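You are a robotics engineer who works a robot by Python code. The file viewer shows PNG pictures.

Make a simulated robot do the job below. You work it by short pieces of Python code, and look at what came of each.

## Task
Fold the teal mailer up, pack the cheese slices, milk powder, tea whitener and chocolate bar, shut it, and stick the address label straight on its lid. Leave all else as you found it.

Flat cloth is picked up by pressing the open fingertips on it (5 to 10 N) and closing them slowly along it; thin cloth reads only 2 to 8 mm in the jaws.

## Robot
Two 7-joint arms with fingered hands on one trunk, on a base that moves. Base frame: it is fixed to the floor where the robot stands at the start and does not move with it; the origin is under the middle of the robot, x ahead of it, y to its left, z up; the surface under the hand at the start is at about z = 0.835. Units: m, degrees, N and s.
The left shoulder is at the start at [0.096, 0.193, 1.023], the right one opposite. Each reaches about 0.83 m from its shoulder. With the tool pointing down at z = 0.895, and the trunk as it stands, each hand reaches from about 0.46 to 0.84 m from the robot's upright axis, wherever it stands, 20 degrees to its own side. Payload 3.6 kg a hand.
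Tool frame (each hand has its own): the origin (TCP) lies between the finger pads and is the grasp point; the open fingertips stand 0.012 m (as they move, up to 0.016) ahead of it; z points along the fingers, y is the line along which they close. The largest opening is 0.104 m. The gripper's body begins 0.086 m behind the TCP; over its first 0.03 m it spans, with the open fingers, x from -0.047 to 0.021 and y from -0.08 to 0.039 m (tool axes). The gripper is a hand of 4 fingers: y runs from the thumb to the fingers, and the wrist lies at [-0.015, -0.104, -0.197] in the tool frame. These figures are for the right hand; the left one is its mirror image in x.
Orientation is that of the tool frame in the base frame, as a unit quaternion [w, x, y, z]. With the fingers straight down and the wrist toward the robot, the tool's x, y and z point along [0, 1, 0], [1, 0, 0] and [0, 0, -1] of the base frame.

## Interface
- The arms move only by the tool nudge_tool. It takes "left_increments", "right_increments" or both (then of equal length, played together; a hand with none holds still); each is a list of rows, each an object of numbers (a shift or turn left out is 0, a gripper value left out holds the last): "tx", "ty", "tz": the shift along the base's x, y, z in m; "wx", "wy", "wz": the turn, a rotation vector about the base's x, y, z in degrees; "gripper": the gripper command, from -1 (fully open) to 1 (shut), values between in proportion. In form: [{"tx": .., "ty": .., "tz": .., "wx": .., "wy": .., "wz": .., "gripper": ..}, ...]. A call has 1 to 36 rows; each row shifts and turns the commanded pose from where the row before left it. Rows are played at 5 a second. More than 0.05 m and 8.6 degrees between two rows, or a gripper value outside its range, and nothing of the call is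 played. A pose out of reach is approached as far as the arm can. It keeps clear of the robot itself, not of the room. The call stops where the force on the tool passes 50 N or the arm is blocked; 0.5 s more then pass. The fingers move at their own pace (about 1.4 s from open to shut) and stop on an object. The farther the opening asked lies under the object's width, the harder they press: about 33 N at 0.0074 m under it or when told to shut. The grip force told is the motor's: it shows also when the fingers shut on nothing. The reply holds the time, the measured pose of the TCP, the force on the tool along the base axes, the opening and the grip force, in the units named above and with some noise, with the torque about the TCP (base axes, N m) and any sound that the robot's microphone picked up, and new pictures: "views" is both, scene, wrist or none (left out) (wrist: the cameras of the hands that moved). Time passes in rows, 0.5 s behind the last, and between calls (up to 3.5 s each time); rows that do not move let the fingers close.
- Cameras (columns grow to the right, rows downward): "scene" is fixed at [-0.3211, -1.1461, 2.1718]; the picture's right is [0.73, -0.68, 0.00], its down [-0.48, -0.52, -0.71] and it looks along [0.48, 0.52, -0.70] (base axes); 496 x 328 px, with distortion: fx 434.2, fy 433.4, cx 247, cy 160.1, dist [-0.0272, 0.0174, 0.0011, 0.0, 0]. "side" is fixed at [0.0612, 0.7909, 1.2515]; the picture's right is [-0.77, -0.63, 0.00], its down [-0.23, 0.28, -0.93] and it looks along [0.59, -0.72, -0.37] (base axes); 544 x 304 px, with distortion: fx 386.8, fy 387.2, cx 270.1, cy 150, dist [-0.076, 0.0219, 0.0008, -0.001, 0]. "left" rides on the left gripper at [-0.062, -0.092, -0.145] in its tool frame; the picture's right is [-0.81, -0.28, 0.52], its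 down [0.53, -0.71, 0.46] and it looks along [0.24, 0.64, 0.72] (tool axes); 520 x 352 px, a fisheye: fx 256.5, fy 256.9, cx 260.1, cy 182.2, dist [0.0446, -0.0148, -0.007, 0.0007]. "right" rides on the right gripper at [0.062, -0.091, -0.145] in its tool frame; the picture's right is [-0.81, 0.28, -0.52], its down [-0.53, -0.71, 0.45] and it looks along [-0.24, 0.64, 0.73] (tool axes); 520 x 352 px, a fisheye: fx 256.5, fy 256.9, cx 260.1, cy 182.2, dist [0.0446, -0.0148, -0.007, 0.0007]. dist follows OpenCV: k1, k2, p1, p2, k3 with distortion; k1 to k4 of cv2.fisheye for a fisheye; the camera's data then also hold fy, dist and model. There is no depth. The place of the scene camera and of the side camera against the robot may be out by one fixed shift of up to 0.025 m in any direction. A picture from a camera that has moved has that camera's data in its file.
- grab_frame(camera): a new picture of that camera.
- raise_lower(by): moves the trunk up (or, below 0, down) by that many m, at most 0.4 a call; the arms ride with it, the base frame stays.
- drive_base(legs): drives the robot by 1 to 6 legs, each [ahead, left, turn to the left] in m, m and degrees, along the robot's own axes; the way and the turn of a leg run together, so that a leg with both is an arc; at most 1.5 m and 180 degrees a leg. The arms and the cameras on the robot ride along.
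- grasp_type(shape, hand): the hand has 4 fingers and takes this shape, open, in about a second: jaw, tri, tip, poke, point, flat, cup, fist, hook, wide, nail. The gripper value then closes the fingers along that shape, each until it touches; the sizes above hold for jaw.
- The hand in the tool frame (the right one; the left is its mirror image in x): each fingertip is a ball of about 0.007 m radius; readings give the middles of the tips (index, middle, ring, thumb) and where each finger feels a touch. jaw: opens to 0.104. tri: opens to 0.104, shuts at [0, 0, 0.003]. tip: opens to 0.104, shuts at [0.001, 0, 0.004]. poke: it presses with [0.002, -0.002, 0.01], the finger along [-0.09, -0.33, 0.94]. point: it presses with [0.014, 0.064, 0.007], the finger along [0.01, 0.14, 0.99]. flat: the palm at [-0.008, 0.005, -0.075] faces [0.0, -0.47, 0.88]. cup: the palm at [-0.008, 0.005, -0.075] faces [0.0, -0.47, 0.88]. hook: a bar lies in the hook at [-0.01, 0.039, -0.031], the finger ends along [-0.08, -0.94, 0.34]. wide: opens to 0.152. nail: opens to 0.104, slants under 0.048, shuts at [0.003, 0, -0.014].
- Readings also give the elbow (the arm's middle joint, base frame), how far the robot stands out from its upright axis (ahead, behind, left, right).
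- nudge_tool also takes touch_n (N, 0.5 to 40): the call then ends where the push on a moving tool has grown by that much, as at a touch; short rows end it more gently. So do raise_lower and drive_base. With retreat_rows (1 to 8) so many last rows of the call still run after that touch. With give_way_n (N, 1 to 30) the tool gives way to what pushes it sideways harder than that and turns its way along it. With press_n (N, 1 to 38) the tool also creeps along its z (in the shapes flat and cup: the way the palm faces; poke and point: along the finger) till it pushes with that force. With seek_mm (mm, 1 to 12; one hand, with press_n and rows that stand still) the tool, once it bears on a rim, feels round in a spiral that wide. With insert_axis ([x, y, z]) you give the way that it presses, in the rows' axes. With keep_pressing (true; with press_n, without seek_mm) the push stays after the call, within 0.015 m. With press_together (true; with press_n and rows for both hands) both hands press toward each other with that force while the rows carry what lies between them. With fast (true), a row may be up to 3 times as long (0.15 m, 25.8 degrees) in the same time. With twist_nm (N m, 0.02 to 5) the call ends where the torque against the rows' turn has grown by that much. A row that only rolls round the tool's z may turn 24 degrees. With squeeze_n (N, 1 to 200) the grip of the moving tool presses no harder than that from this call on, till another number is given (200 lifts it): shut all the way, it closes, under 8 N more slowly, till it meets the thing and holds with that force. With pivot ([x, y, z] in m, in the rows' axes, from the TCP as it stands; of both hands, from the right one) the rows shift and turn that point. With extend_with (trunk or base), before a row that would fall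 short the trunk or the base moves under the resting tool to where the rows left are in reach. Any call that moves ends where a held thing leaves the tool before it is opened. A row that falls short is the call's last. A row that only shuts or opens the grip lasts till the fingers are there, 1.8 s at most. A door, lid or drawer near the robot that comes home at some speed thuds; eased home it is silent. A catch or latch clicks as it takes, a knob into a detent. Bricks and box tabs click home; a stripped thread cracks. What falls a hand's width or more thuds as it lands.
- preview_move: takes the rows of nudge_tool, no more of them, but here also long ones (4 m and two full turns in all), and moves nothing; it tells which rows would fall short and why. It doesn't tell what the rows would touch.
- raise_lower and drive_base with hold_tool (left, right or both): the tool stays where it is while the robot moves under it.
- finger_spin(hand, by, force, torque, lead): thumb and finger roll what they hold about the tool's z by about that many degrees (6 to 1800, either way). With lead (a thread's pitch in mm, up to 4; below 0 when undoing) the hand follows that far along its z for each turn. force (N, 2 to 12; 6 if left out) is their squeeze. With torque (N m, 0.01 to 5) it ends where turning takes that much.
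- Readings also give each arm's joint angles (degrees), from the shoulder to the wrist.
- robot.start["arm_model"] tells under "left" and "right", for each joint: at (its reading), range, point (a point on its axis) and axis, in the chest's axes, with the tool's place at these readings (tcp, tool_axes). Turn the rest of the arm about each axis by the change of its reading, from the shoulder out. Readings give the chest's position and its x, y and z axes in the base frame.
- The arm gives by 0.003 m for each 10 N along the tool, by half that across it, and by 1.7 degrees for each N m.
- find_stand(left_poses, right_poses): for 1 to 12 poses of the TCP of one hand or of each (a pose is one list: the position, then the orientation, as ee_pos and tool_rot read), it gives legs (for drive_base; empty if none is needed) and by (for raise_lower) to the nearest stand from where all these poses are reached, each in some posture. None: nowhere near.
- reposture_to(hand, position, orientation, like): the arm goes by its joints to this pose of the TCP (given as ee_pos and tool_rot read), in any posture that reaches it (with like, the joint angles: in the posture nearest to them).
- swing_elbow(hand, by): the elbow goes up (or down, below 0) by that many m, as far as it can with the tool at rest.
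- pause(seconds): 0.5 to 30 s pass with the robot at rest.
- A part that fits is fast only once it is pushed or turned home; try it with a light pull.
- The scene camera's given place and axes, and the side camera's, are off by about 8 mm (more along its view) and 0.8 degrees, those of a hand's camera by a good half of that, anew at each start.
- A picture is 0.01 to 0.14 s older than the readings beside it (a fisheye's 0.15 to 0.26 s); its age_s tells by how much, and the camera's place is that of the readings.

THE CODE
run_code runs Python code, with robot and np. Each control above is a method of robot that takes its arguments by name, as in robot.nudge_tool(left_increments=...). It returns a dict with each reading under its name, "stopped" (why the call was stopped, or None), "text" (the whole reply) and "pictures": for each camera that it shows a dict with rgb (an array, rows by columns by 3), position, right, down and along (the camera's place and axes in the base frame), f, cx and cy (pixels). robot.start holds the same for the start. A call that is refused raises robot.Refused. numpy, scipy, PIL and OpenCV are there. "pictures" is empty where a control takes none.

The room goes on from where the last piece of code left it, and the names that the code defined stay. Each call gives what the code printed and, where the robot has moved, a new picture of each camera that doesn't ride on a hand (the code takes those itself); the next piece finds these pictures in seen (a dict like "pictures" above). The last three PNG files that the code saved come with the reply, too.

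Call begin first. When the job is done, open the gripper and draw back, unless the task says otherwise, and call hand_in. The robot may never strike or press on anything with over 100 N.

Request:
begin()

```text
The code runs in /workdir/runs/start0.
time: 0.0
left_ee_pos: [0.5679, 0.1805, 1.0563]
left_tool_rot: [-0.001, 0.707, 0.707, 0.0]
left_wrist_force: [-0.4, 0.0, 0.4]
left_wrist_torque: [-0.01, 0.04, -0.01]
left_grip_width: 0.1035
left_finger_force: 0.1
left_shape: jaw
left_fingertips: [[-0.0058, 0.0573, 0.0024], [0.011, 0.0591, 0.0044], [0.0281, 0.0601, -0.0002], [-0.0002, -0.0587, 0.0025]]
left_joint angles: [125.3, 35.7, -41.1, 98.8, 60.5, -115.2, 43.0]
left_elbow: [0.3632, 0.3582, 1.0363]
right_ee_pos: [0.5174, -0.257, 1.1038]
right_tool_rot: [0.001, 0.708, 0.707, 0.001]
right_wrist_force: [-0.6, 0.3, -0.4]
right_wrist_torque: [-0.03, -0.01, 0.0]
right_grip_width: 0.1035
right_finger_force: 0.1
right_shape: jaw
right_fingertips: [[0.0061, 0.059, 0.0032], [-0.011, 0.0581, 0.0034], [-0.0275, 0.059, -0.0008], [-0.0005, -0.0594, 0.0022]]
right_joint angles: [135.5, 50.2, -44.4, 100.5, -104.7, 115.1, -140.2]
right_elbow: [0.3055, -0.4161, 1.0746]
trunk travel left (down, up): [-0.25, 0.286]
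robot x, y, heading: [-0.0002, 0.003, -0.1]
stands out: [0.645, 0.292, 0.438, 0.498]
chest position: [0.0803, 0.0001, 1.0331]
chest axes: [[0.8012, 0.0, -0.5984], [0.0, 1.0, 0.0], [0.5984, 0.0, 0.8012]]
at 0 s; pictures: scene, side
```

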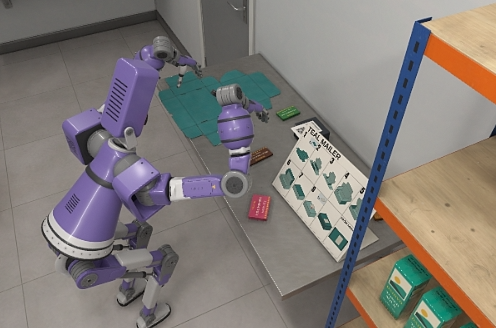

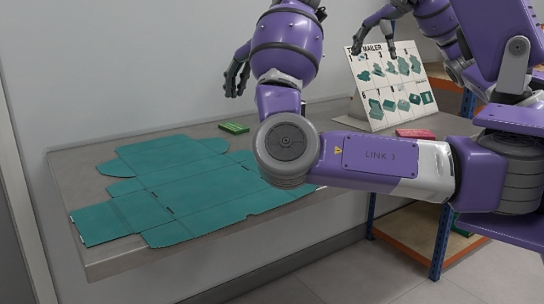

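```python
import cv2, json, time
from PIL import Image
print({k:(v if k!='pictures' else list(v)) for k,v in robot.start.items() if k!='text'})
def save(p,name,s=2):
    im=Image.fromarray(p['rgb']); im=im.resize((im.width*s,im.height*s),Image.LANCZOS); im.save(name)
r=robot.grab_frame(camera='left'); print(r.keys()); pl=r['pictures']['left']; save(pl,'l.png')
print({k:v for k,v in pl.items() if k!='rgb'})
r=robot.grab_frame(camera='right'); pr=r['pictures']['right']; save(pr,'r.png')
save(robot.start['pictures']['scene'],'s.png',3)
```

```text
{'stopped': None, 'time': 0.0, 'left_ee_pos': [0.5679, 0.1805, 1.0563], 'left_tool_rot': [-0.001, 0.707, 0.707, 0.0], 'left_wrist_force': [-0.4, 0.0, 0.4], 'left_wrist_torque': [-0.01, 0.04, -0.01], 'left_grip_width': 0.1035, 'left_finger_force': 0.1, 'left_shape': 'jaw', 'left_fingertips': [[-0.0058, 0.0573, 0.0024], [0.011, 0.0591, 0.0044], [0.0281, 0.0601, -0.0002], [-0.0002, -0.0587, 0.0025]], 'left_joint angles': [125.3, 35.7, -41.1, 98.8, 60.5, -115.2, 43.0], 'left_elbow': [0.3632, 0.3582, 1.0363], 'right_ee_pos': [0.5174, -0.257, 1.1038], 'right_tool_rot': [0.001, 0.708, 0.707, 0.001], 'right_wrist_force': [-0.6, 0.3, -0.4], 'right_wrist_torque': [-0.03, -0.01, 0.0], 'right_grip_width': 0.1035, 'right_finger_force': 0.1, 'right_shape': 'jaw', 'right_fingertips': [[0.0061, 0.059, 0.0032], [-0.011, 0.0581, 0.0034], [-0.0275, 0.059, -0.0008], [-0.0005, -0.0594, 0.0022]], 'right_joint angles': [135.5, 50.2, -44.4, 100.5, -104.7, 115.1, -140.2], 'right_elbow': [0.3055, -0.4161, 1.0746], 'trunk travel left (down, up)': [-0.25, 0.286], 'robot x, y, heading': [-0.0002, 0.003, -0.1], 'stands out': [0.645, 0.292, 0.438, 0.498], 'chest position': [0.0803, 0.0001, 1.0331], 'chest axes': [[0.8012, 0.0, -0.5984], [0.0, 1.0, 0.0], [0.5984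, 0.0, 0.8012]], 'pictures': ['scene', 'right', 'left', 'side'], 'arm_model': {'left': {'at': [125.27, 35.67, -41.08, 98.85, 60.52, -115.17, 42.99], 'range': [[-66.0, 170.0], [-23.0, 147.0], [-147.0, 147.0], [2.0, 144.0], [-164.0, 164.0], [-115.0, 115.0], [-172.0, 172.0]], 'point': [[0.02, 0.1246, 0.0], [0.02, 0.1926, 0.0], [0.0821, 0.2472, 0.0439], [0.2234, 0.359, 0.1708], [0.2214, 0.3165, 0.2576], [0.1777, 0.1956, 0.4054], [0.2305, 0.1956, 0.39]], 'axis': [[0.0, -1.0, 0.0], [-0.5775, 0.0, 0.8164], [-0.6632, -0.5831, -0.4692], [0.7383, -0.6124, -0.2826], [0.2231, 0.6172, -0.7546], [-0.1907, -0.7315, -0.6547], [-0.9601, 0.0, 0.2797]], 'slides': [False, False, False, False, False, False, False], 'tcp': [0.3794, 0.1806, 0.3098], 'tool_axes': [[0.0, 1.0, 0.0], [0.8012, 0.0, 0.5984], [0.5984, 0.0, -0.8012]]}, 'right': {'at': [135.54, 50.23, -44.38, 100.47, -104.7, 115.07, -140.23], 'range': [[-66.0, 170.0], [-23.0, 147.0], [-147.0, 147.0], [2.0, 144.0], [-164.0, 164.0], [-115.0, 115.0], [-172.0, 172.0]], 'point': [[0.02, -0.1246, 0.0], [0.02, -0.1926, 0.0], [0.0619, -0.2646, 0.0427], [0.1559, -0.4194, 0.1682], [0.1484, -0.3856, 0.2585], [0.1068, -0.2721, 0.4125], [0.1596, -0.2721, 0.3972]], 'axis': [[0.0, -1.0, 0.0], [0.7137, 0.0, -0.7005], [0.4481, -0.7687, 0.4565], [-0.884, -0.4571, 0.0979], [-0.2127, 0.5797, 0.7866], [-0.1784, 0.7685, -0.6145], [0.9603, -0.0001, -0.2789]], 'slides': [False, False, False, False, False, False, False], 'tcp': [0.3086, -0.2571, 0.3172], 'tool_axes': [[0.0, 1.0, -0.0002], [0.8007, 0.0001, 0.5991], [0.5991, -0.0002, -0.8007]]}}}
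dict_keys(['stopped', 'text', 'taken', 'pictures'])
{'position': array([0.4774, 0.1185, 1.2012]), 'right': array([-0.2754, -0.8107, -0.5167]), 'down': array([-0.7132,  0.5327, -0.4557]), 'along': array([ 0.6447,  0.2431, -0.7248]), 'f': 256.5, 'cx': 260.1, 'cy': 182.2, 'fy': 256.9, 'dist': array([ 0.0446, -0.0148, -0.007 ,  0.0007]), 'model': 'fisheye', 'age_s': 0.213}
at 0 s; pictures: l.png, r.png, s.png
```

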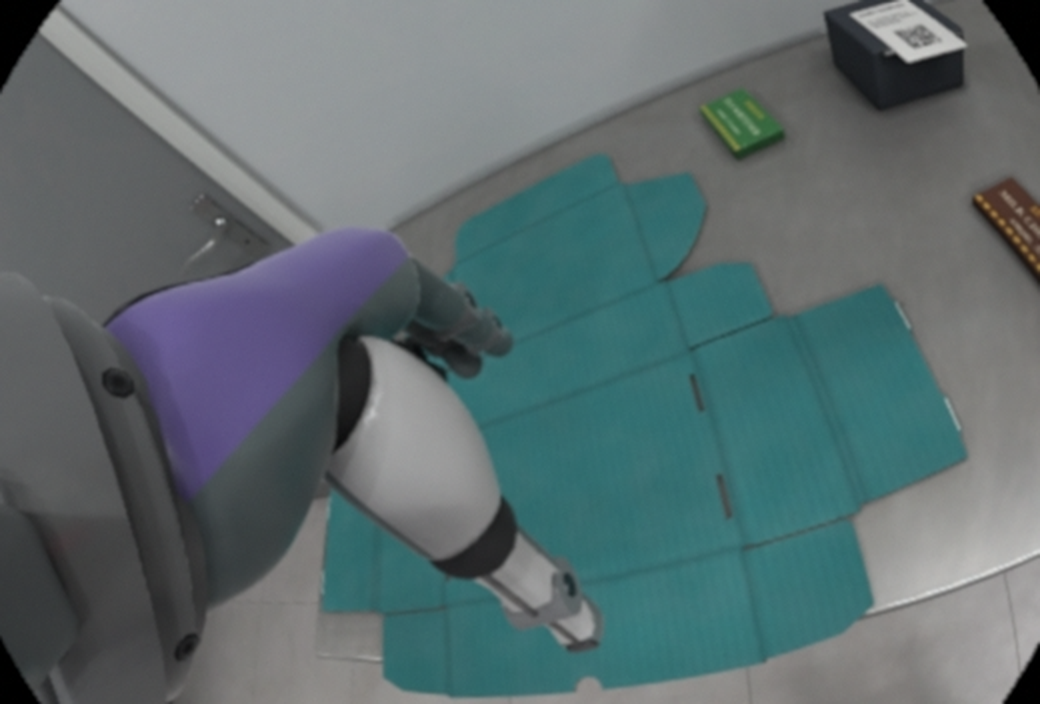

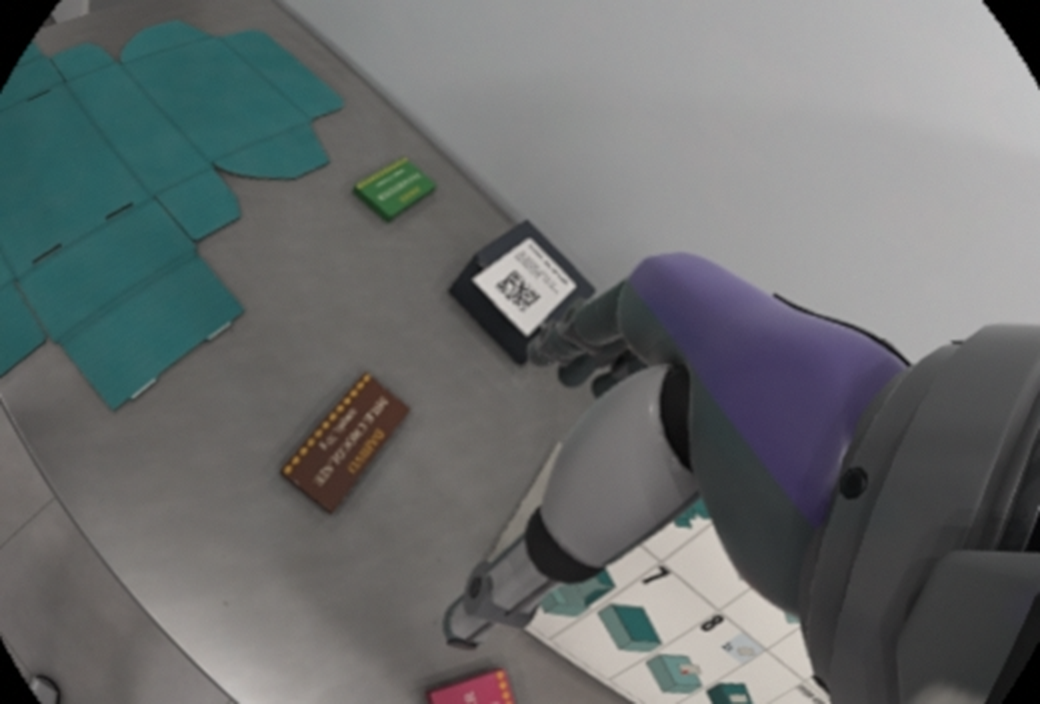

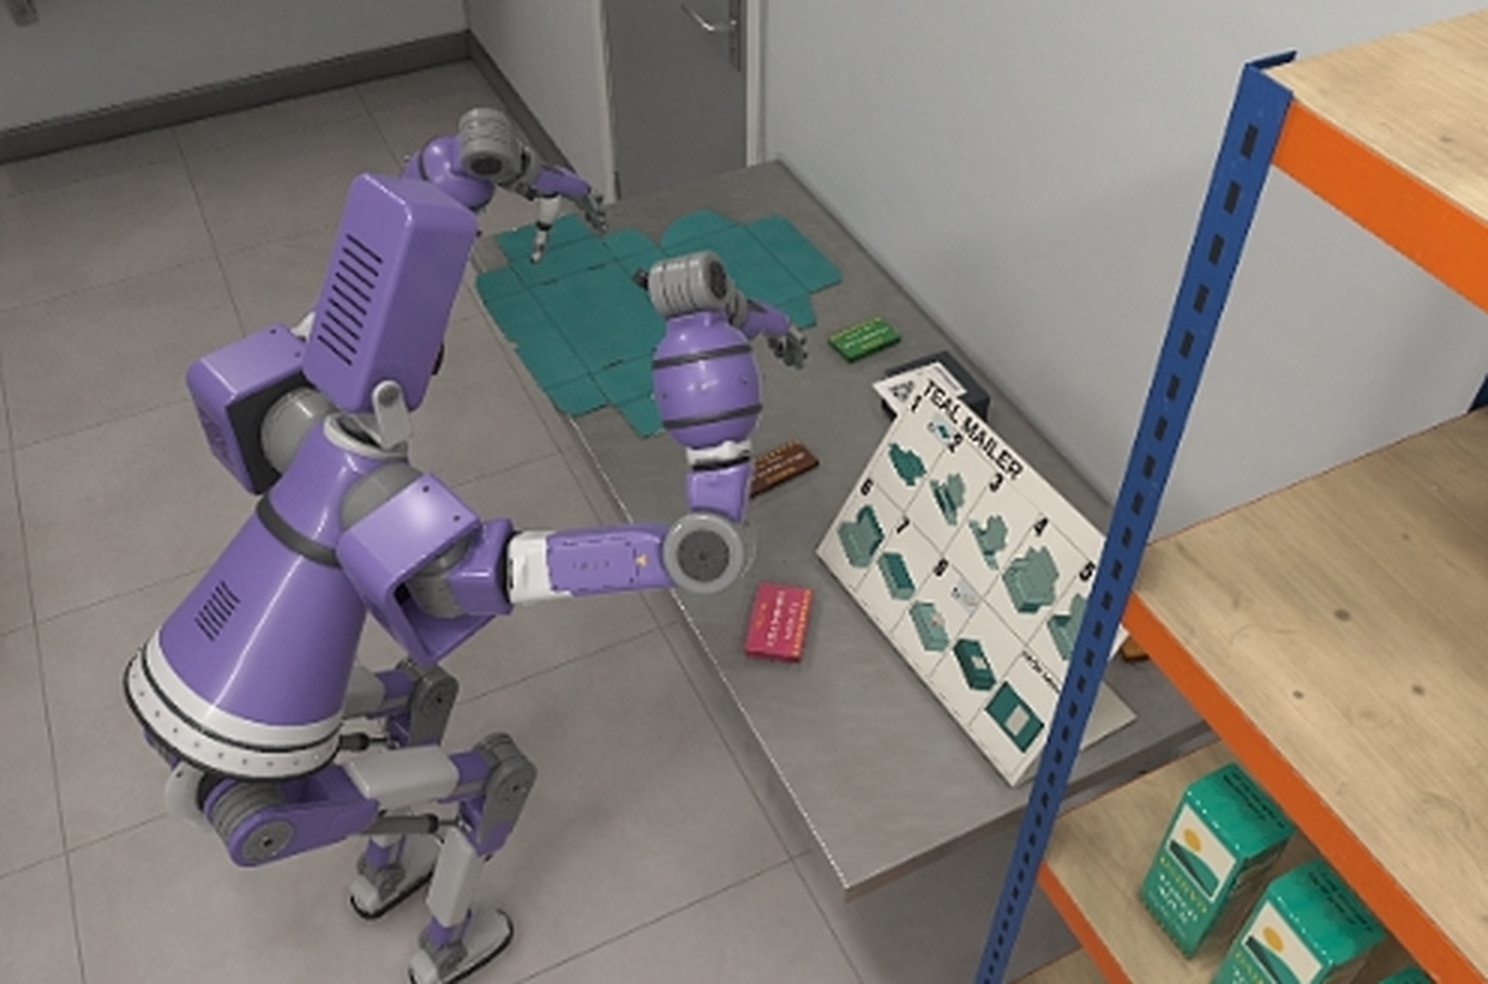

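```python
from scipy.spatial.transform import Rotation as Rot
np.set_printoptions(precision=4,suppress=True,linewidth=160)
def Kof(p): return np.array([[p['f'],0,p['cx']],[0,p.get('fy',p['f']),p['cy']],[0,0,1.]])
def Rof(p): return np.array([p['right'],p['down'],p['along']])
def proj(p,P):
    P=np.atleast_2d(np.array(P,float)); c=(P-p['position'])@Rof(p).T
    d=p.get('dist')
    if p.get('model')=='fisheye':
        r=np.hypot(c[:,0],c[:,1]); th=np.arctan2(r,c[:,2]); t2=th*th
        td=th*(1+d[0]*t2+d[1]*t2**2+d[2]*t2**3+d[3]*t2**4)
        s=td/np.maximum(r,1e-9); s=np.where(th>1.45,1e4,s)
        return np.c_[p['f']*c[:,0]*s+p['cx'],p['fy']*c[:,1]*s+p['cy']]
    x=c[:,0]/c[:,2]; y=c[:,1]/c[:,2]; r2=x*x+y*y
    k=1+d[0]*r2+d[1]*r2**2+d[4]*r2**3
    xd=x*k+2*d[2]*x*y+d[3]*(r2+2*x*x); yd=y*k+d[2]*(r2+2*y*y)+2*d[3]*x*y
    return np.c_[p['f']*xd+p['cx'],p['fy']*yd+p['cy']]
def ray(p,uv):
    uv=np.atleast_2d(np.array(uv,float)).reshape(-1,1,2)
    if p.get('model')=='fisheye': n=cv2.fisheye.undistortPoints(uv,Kof(p),np.array(p['dist']))
    else: n=cv2.undistortPoints(uv,Kof(p),np.array(p['dist']))
    n=n.reshape(-1,2); v=np.c_[n,np.ones(len(n))]@Rof(p)
    return v/np.linalg.norm(v,axis=1)[:,None]
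def onz(p,uv,z=0.835):
    v=ray(p,uv); t=(z-p['position'][2])/v[:,2]; return p['position']+v*t[:,None]
def tri(lst):
    A=np.zeros((3,3));b=np.zeros(3)
    for p,uv in lst:
        v=ray(p,uv)[0]; M=np.eye(3)-np.outer(v,v); A+=M; b+=M@p['position']
    X=np.linalg.solve(A,b)
    return X,[np.round(proj(p,X)[0]-np.array(uv),1) for p,uv in lst]
def topview(p,name,x0=0.3,x1=1.05,y0=-0.8,y1=0.7,z=0.835,res=0.001,grid=0.05):
    xs=np.arange(x1,x0,-res); ys=np.arange(y1,y0,-res)
    X,Y=np.meshgrid(xs,ys,indexing='ij'); uv=proj(p,np.c_[X.ravel(),Y.ravel(),np.full(X.size,z)]).astype(np.float32)
    im=cv2.remap(p['rgb'],uv[:,0].reshape(X.shape),uv[:,1].reshape(X.shape),cv2.INTER_CUBIC)
    im=np.ascontiguousarray(im)
    if grid:
        ov=im.copy()
        for x in np.arange(np.ceil(x0/grid)*grid,x1,grid):
            r=int(round((x1-x)/res)); cv2.line(ov,(0,r),(im.shape[1],r),(255,255,0),1); cv2.putText(im,'%.2f'%x,(2,r-2),0,0.4,(255,255,0),1);cv2.putText(ov,'%.2f'%x,(2,r-2),0,0.4,(255,255,0),1)
        for y in np.arange(np.ceil(y0/grid)*grid,y1,grid):
            c=int(round((y1-y)/res)); cv2.line(ov,(c,0),(c,im.shape[0]),(255,255,0),1); cv2.putText(im,'%.2f'%y,(c+2,12),0,0.4,(255,255,0),1);cv2.putText(ov,'%.2f'%y,(c+2,12),0,0.4,(255,255,0),1)
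        im=cv2.addWeighted(im,0.75,ov,0.25,0)
    if name: Image.fromarray(im).save(name)
    return im
ps=robot.start['pictures']
print({k:v for k,v in ps['scene'].items() if k!='rgb'})
topview(ps['scene'],'a.png'); topview(pl,'b.png'); topview(pr,'c.png')
```

```text
{'position': array([-0.3211, -1.1461,  2.1718]), 'right': array([ 0.7331, -0.6802,  0.    ]), 'down': array([-0.4786, -0.5158, -0.7105]), 'along': array([ 0.4833,  0.5209, -0.7037]), 'f': 434.2, 'cx': 247.0, 'cy': 160.1, 'fy': 433.4, 'dist': array([-0.0272,  0.0174,  0.0011,  0.    ,  0.    ]), 'model': 'radial', 'age_s': 0.099}
at 0 s; pictures: a.png, b.png, c.png
```

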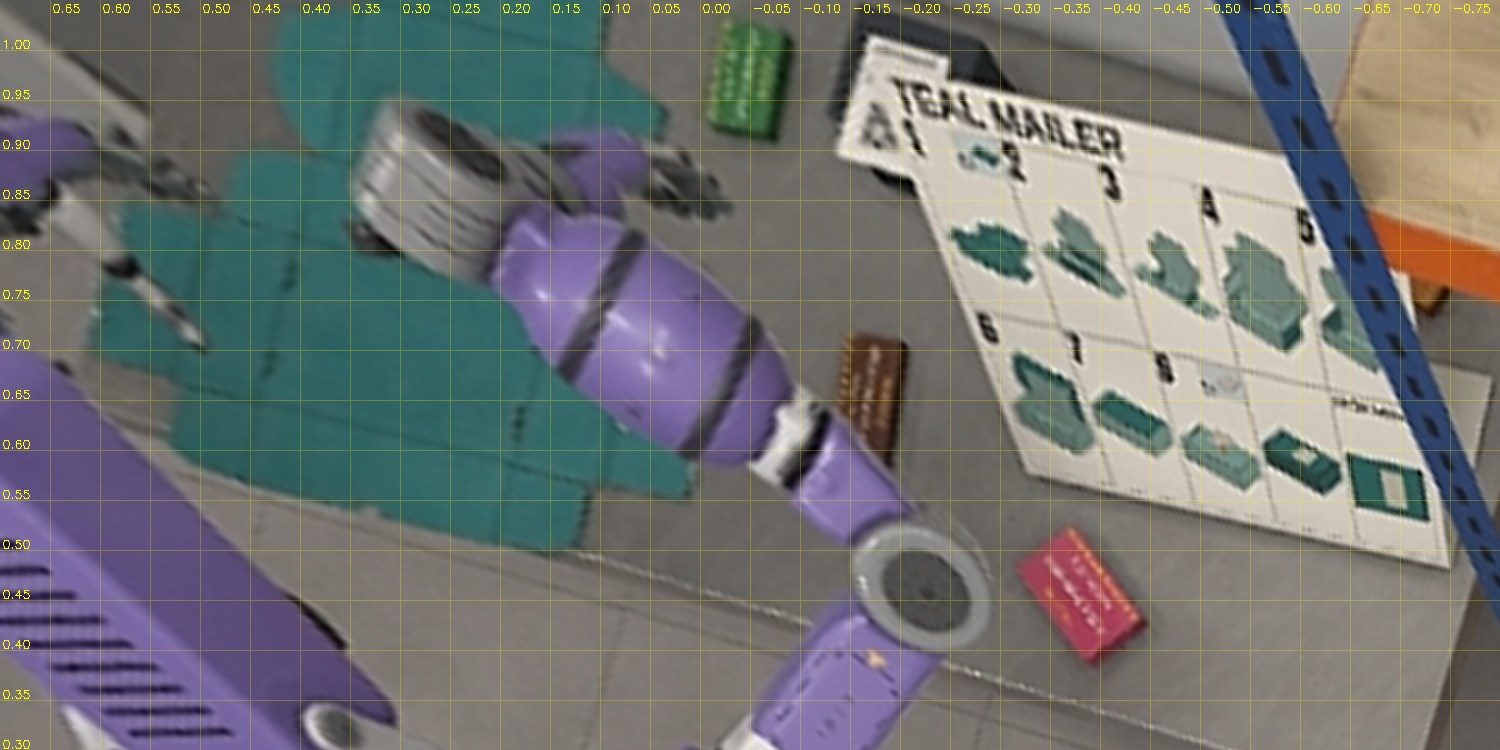

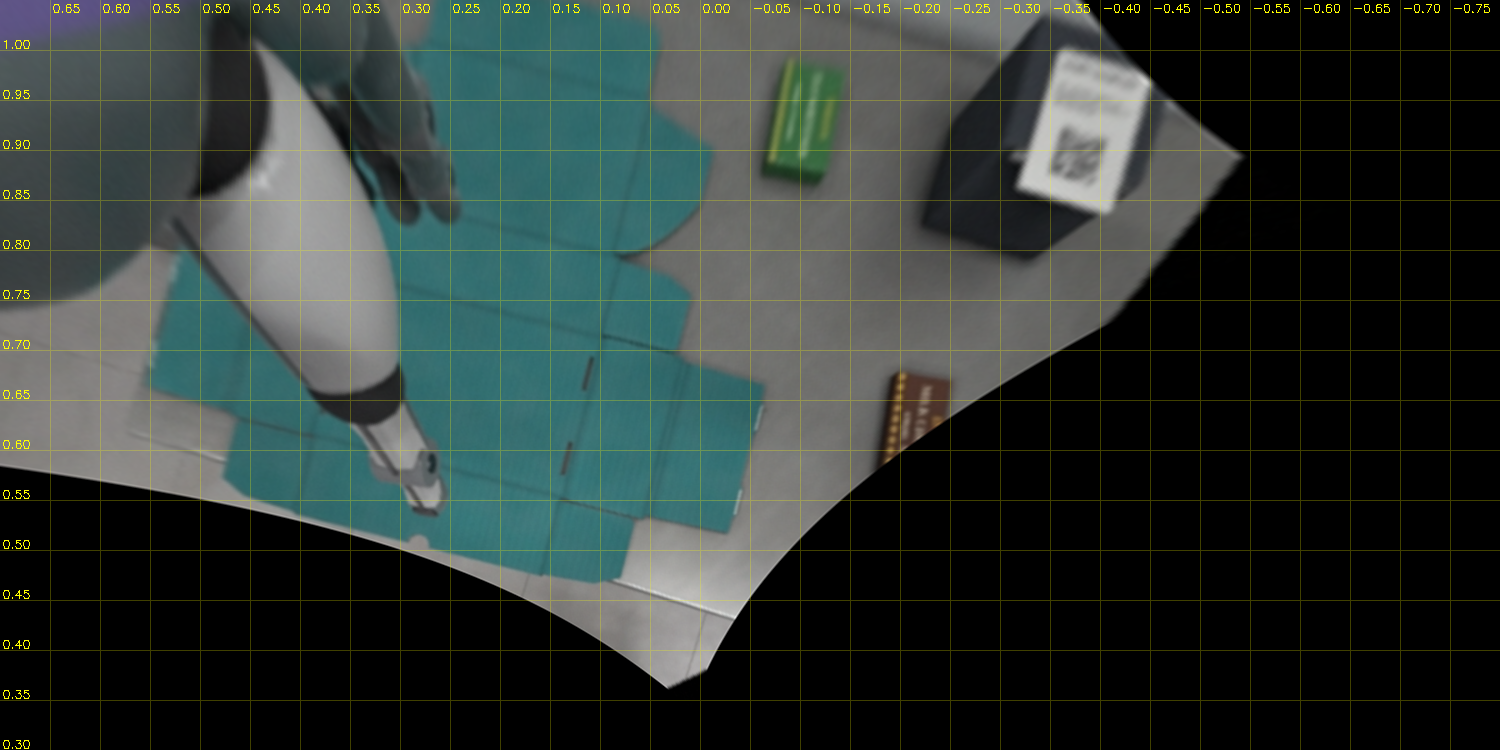

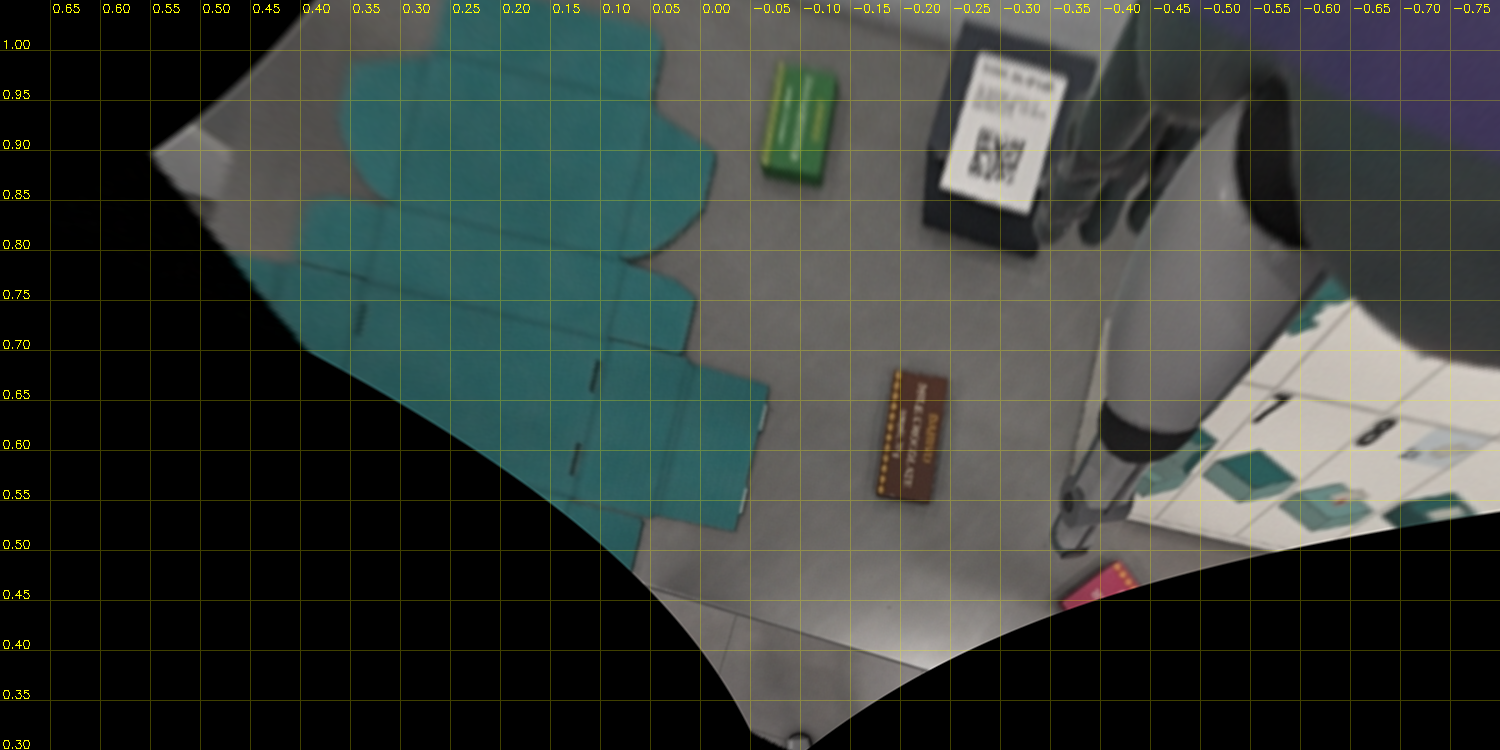

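```python
save(ps['side'],'a.png',3)
S={'r':robot.start}
def upd(r):
    for k,v in r.items():
        if k not in('pictures','text'): S[k]=v
    S['last']=r
    return r
upd(robot.start)
def q2R(q): return Rot.from_quat([q[1],q[2],q[3],q[0]])
def R2q(R):
    q=R.as_quat(); return [float(q[3]),float(q[0]),float(q[1]),float(q[2])]
def pose(h): return np.array(S[h+'_ee_pos']),q2R(S[h+'_tool_rot'])
def brief(r=None,hs=('left','right')):
    r=r or S['last']
    print('t',r.get('time'),'stopped:',r.get('stopped'))
    for h in hs:
        if h+'_ee_pos' in r: print(' ',h,np.array(r[h+'_ee_pos']),'F',r[h+'_wrist_force'],'T',r[h+'_wrist_torque'],'w',r[h+'_grip_width'],'gf',r[h+'_finger_force'],'J',r[h+'_joint angles'])
    known=('time','left_','right_','trunk','robot x','stands','chest')
    for l in r['text'].split('\n'):
        if not l.startswith(known) or 'touch' in l: print('   |',l)
sc=ps['scene']; sd=ps['side']
print(tri([(sc,(917/3,373/3)),(sd,(345,47))]))
print(tri([(sc,(817/3,552/3)),(sd,(372,132))]))
print(tri([(sc,(1012/3,785/3)),(sd,(439,111))]))
print(onz(sc,[(848/3,888/3),(778/3,160/3)]))
print(robot.start['text'])
```

```text
(array([ 0.6976, -0.3724,  1.1065]), [array([-0.5,  1.6]), array([-1.2, -1.6])])
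(array([ 0.5621, -0.342 ,  0.8471]), [array([-0.8,  1.4]), array([-1.5, -1.4])])
(array([ 0.4696, -0.7544,  0.8455]), [array([-1. ,  1.5]), array([-1.3, -1. ])])
[[ 0.2462 -0.7092  0.835 ]
 [ 1.2539  0.4455  0.835 ]]
time: 0.0
left_ee_pos: [0.5679, 0.1805, 1.0563]
left_tool_rot: [-0.001, 0.707, 0.707, 0.0]
left_wrist_force: [-0.4, 0.0, 0.4]
left_wrist_torque: [-0.01, 0.04, -0.01]
left_grip_width: 0.1035
left_finger_force: 0.1
left_shape: jaw
left_fingertips: [[-0.0058, 0.0573, 0.0024], [0.011, 0.0591, 0.0044], [0.0281, 0.0601, -0.0002], [-0.0002, -0.0587, 0.0025]]
left_joint angles: [125.3, 35.7, -41.1, 98.8, 60.5, -115.2, 43.0]
left_elbow: [0.3632, 0.3582, 1.0363]
right_ee_pos: [0.5174, -0.257, 1.1038]
right_tool_rot: [0.001, 0.708, 0.707, 0.001]
right_wrist_force: [-0.6, 0.3, -0.4]
right_wrist_torque: [-0.03, -0.01, 0.0]
right_grip_width: 0.1035
right_finger_force: 0.1
right_shape: jaw
right_fingertips: [[0.0061, 0.059, 0.0032], [-0.011, 0.0581, 0.0034], [-0.0275, 0.059, -0.0008], [-0.0005, -0.0594, 0.0022]]
right_joint angles: [135.5, 50.2, -44.4, 100.5, -104.7, 115.1, -140.2]
right_elbow: [0.3055, -0.4161, 1.0746]
trunk travel left (down, up): [-0.25, 0.286]
robot x, y, heading: [-0.0002, 0.003, -0.1]
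stands out: [0.645, 0.292, 0.438, 0.498]
chest position: [0.0803, 0.0001, 1.0331]
chest axes: [[0.8012, 0.0, -0.5984], [0.0, 1.0, 0.0], [0.5984, 0.0, 0.8012]]
at 0 s; pictures: a.png
```

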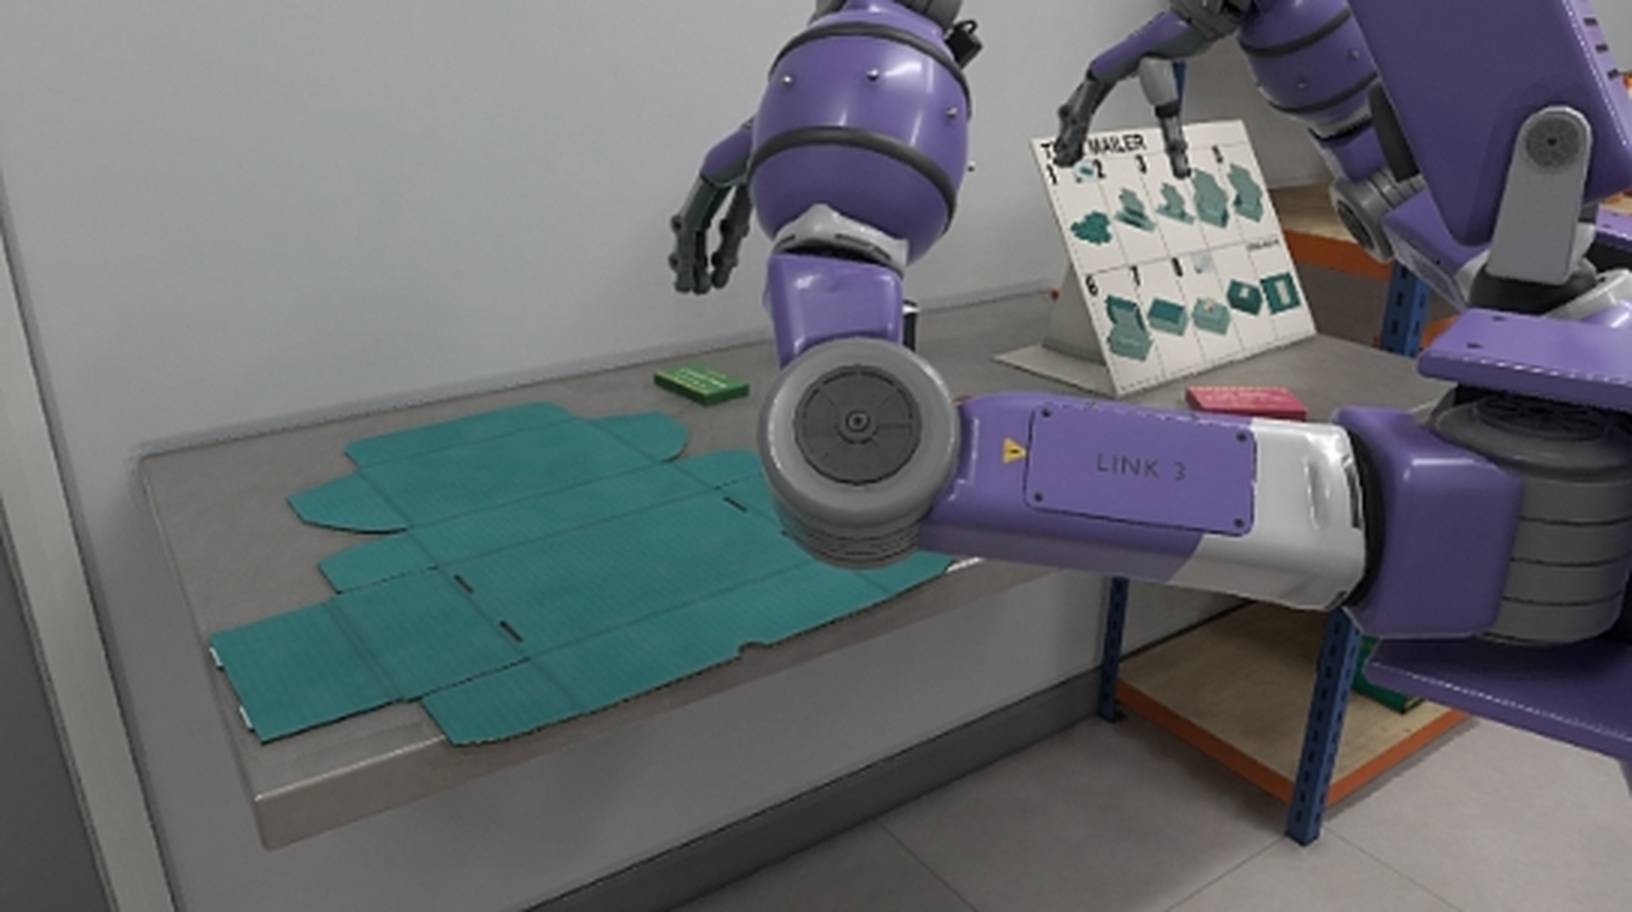

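```python
R0=q2R([0,0.70711,0.70711,0])
def Rz(a): return Rot.from_euler('z',a,degrees=True)
def Rx(a): return Rot.from_euler('x',a,degrees=True)
def Ry(a): return Rot.from_euler('y',a,degrees=True)
def row(dp=(0,0,0),dw=(0,0,0),g=None):
    d=dict(tx=float(dp[0]),ty=float(dp[1]),tz=float(dp[2]),wx=float(dw[0]),wy=float(dw[1]),wz=float(dw[2]))
    if g is not None: d['gripper']=float(g)
    return d
def nrows(p0,Ra,p1,Rb,step=0.035,ang=7):
    return max(1,int(np.ceil(max(np.linalg.norm(np.array(p1)-p0)/step,np.degrees((Rb*Ra.inv()).magnitude())/ang))))
def seg(p0,Ra,p1,Rb,n,g=None):
    dp=(np.array(p1)-p0)/n; dw=(Rb*Ra.inv()).as_rotvec(degrees=True)/n
    return [row(dp,dw,g) for i in range(n)]
def plan(h,p=None,R=None,g=None,step=0.035,ang=7,n=None):
    p0,Ra=pose(h); p=p0 if p is None else np.array(p); R=Ra if R is None else R
    return seg(p0,Ra,p,R,n or nrows(p0,Ra,p,R,step,ang),g)
def pv(h,p=None,R=None):
    r=robot.preview_move(**{h+'_increments':plan(h,p,R,step=0.05,ang=8.5)[:36]}); print(r['text'])
def nud(show=True,**kw):
    r=upd(robot.nudge_tool(**kw))
    if show: brief(r,[h for h in('left','right') if h+'_increments' in kw])
    return r
def go(h,p=None,R=None,g=None,step=0.035,ang=7,n=None,show=True,**kw):
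    rows=plan(h,p,R,g,step,ang,n)
    while rows:
        r=nud(show=False,**{h+'_increments':rows[:36]},**kw); rows=rows[36:]
        if r['stopped']: break
    if show: brief(r,[h])
    return r
def cam(c,name=None,s=2):
    p=robot.grab_frame(camera=c)['pictures'][c]
    if name: save(p,name,s)
    return p
pv('right',[0.36,-0.52,1.10],Rz(-45)*Ry(-25)*R0)
pv('right',[0.36,-0.56,1.10],Rz(-55)*Ry(-15)*R0)
```

```text
every row is in reach
right fingertips at the last pose, as now bent (base frame): [[0.402, -0.554, 1.122], [0.391, -0.567, 1.122], [0.378, -0.578, 1.125], [0.322, -0.483, 1.074]]
every row is in reach
right fingertips at the last pose, as now bent (base frame): [[0.397, -0.603, 1.112], [0.384, -0.614, 1.112], [0.369, -0.623, 1.116], [0.327, -0.514, 1.083]]
at 0 s; pictures: scene, side
```

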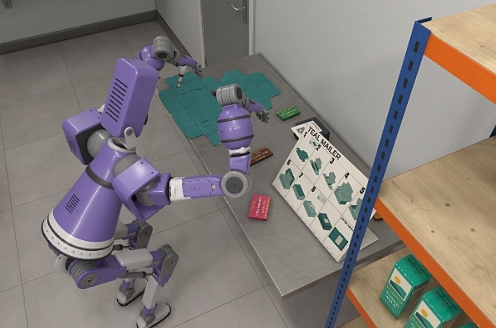

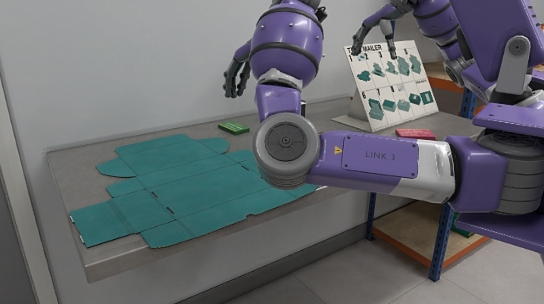

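```python
go('right',[0.40,-0.40,1.10],Rz(-25)*Ry(-12)*R0)
go('right',[0.37,-0.60,1.09],Rz(-50)*Ry(-20)*R0)
p=cam('right','a.png',3); pc1=p
```

```text
t 1.7 stopped: None
  right [ 0.3991 -0.3988  1.0998] F [-0.5, -0.2, 0.3] T [0.02, 0.0, -0.02] w 0.1035 gf 0.0 J [143.4, 85.1, -49.3, 123.0, -101.7, 111.6, -130.3]
   | right joints allow a turn about the tool's z of: [0.0, -40.0]
t 3.4 stopped: None
  right [ 0.3702 -0.6     1.0899] F [-0.5, 0.4, 0.0] T [0.0, 0.02, 0.0] w 0.1036 gf 0.1 J [136.4, 101.5, -51.6, 108.3, -122.1, 97.2, -140.6]
   | right joints allow a turn about the tool's z of: [30.0, -30.0]
at 3 s; pictures: scene, side, a.png
```

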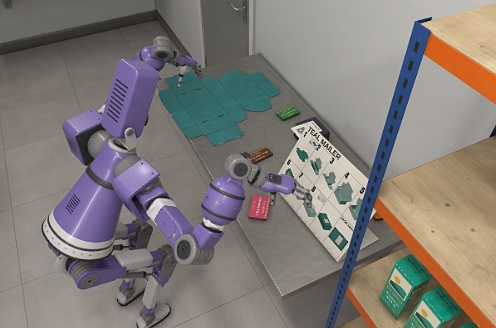

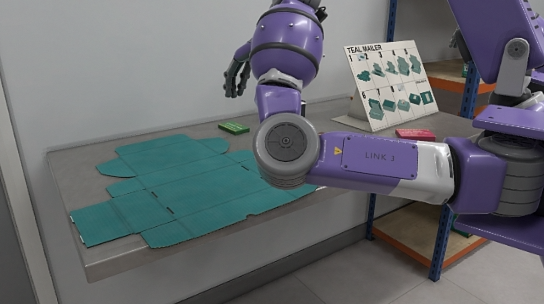

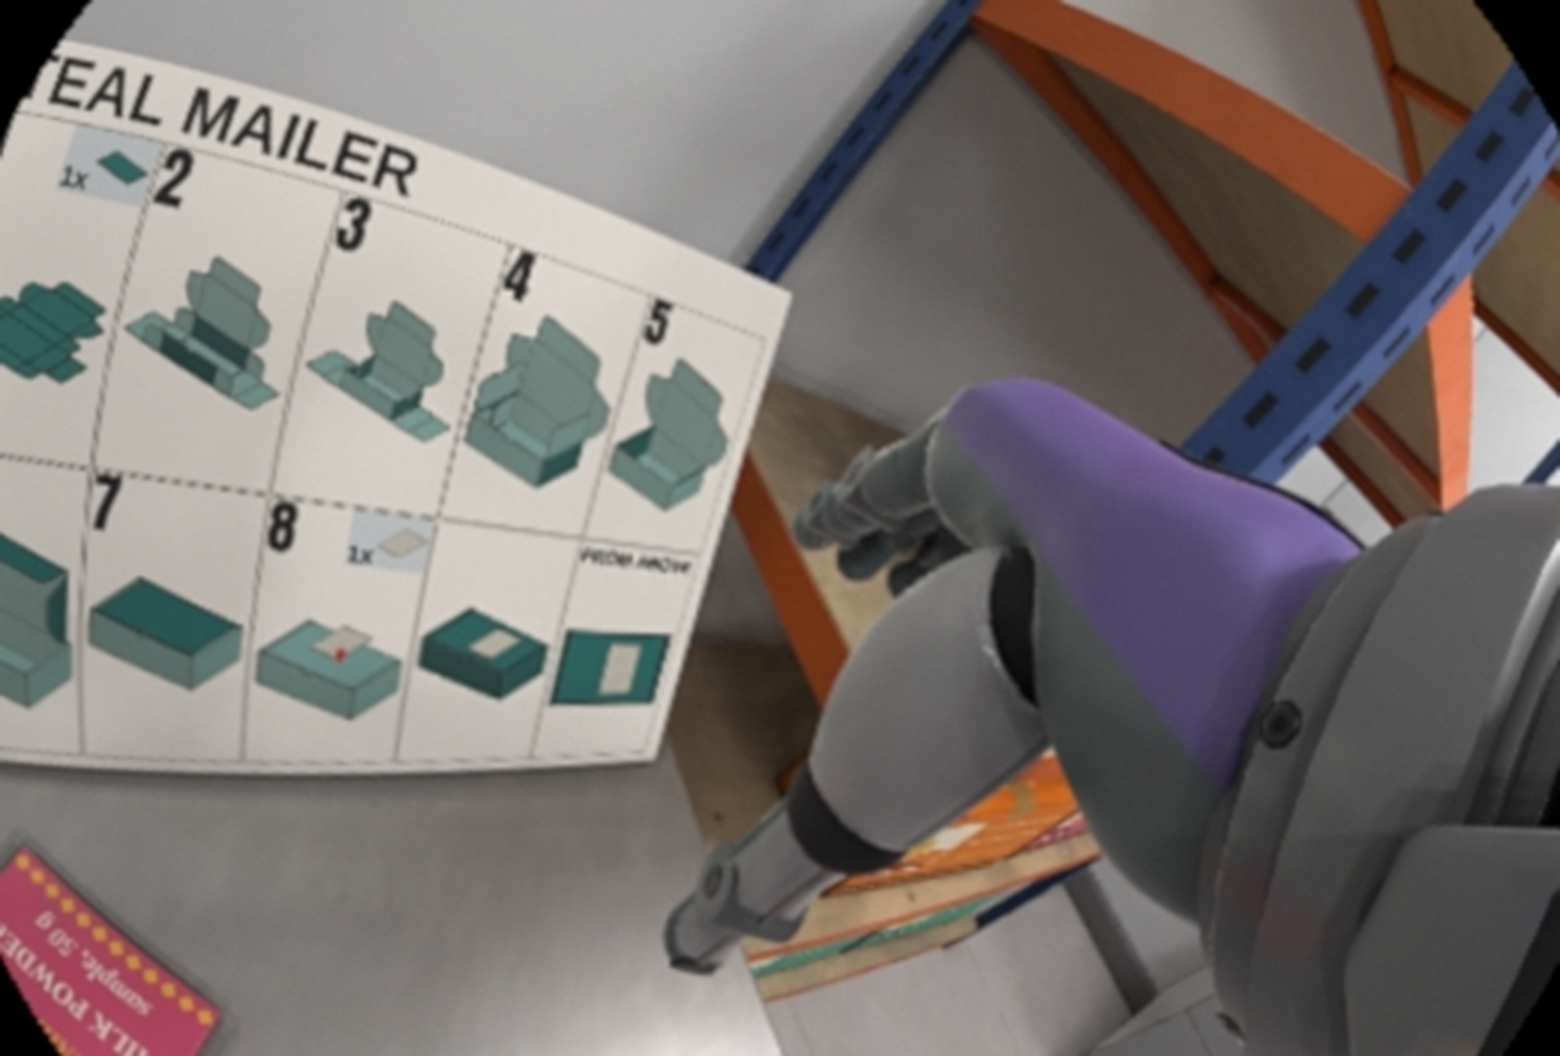

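```python
go('right',[0.46,-0.50,1.06],Rz(-45)*Ry(-20)*R0)
pc2=cam('right','a.png',3)
TL=np.array([0.6976,-0.3724,1.1065-0.01]);BL=np.array([0.5621,-0.342,0.838]);BR=np.array([0.4696,-0.7544,0.838])
def rect(p,O,U,V,u0,u1,v0,v1,res,name=None):
    us=np.arange(u0,u1,res); vs=np.arange(v0,v1,res); A,B=np.meshgrid(us,vs)
    P=O+A.reshape(-1,1)*U+B.reshape(-1,1)*V; uv=proj(p,P).astype(np.float32)
    im=cv2.remap(p['rgb'],uv[:,0].reshape(A.shape),uv[:,1].reshape(A.shape),cv2.INTER_CUBIC)
    if name: Image.fromarray(im).save(name)
    return im
U=(BR-BL)/np.linalg.norm(BR-BL); V=(BL-TL); V-=U*(V@U); V/=np.linalg.norm(V)
rect(pc1,TL,U,V,0.0,0.52,-0.03,0.34,0.0004,'b.png');rect(pc2,TL,U,V,0.0,0.52,-0.03,0.34,0.0004,'c.png')
```

```text
t 4.6 stopped: None
  right [ 0.4608 -0.5017  1.0606] F [-0.4, 0.5, -0.1] T [-0.01, -0.02, 0.02] w 0.1036 gf 0.2 J [129.4, 88.9, -53.9, 117.2, -126.8, 100.5, -123.8]
   | right joints allow a turn about the tool's z of: [20.0, -40.0]
at 5 s; pictures: scene, side, a.png, b.png, c.png
```

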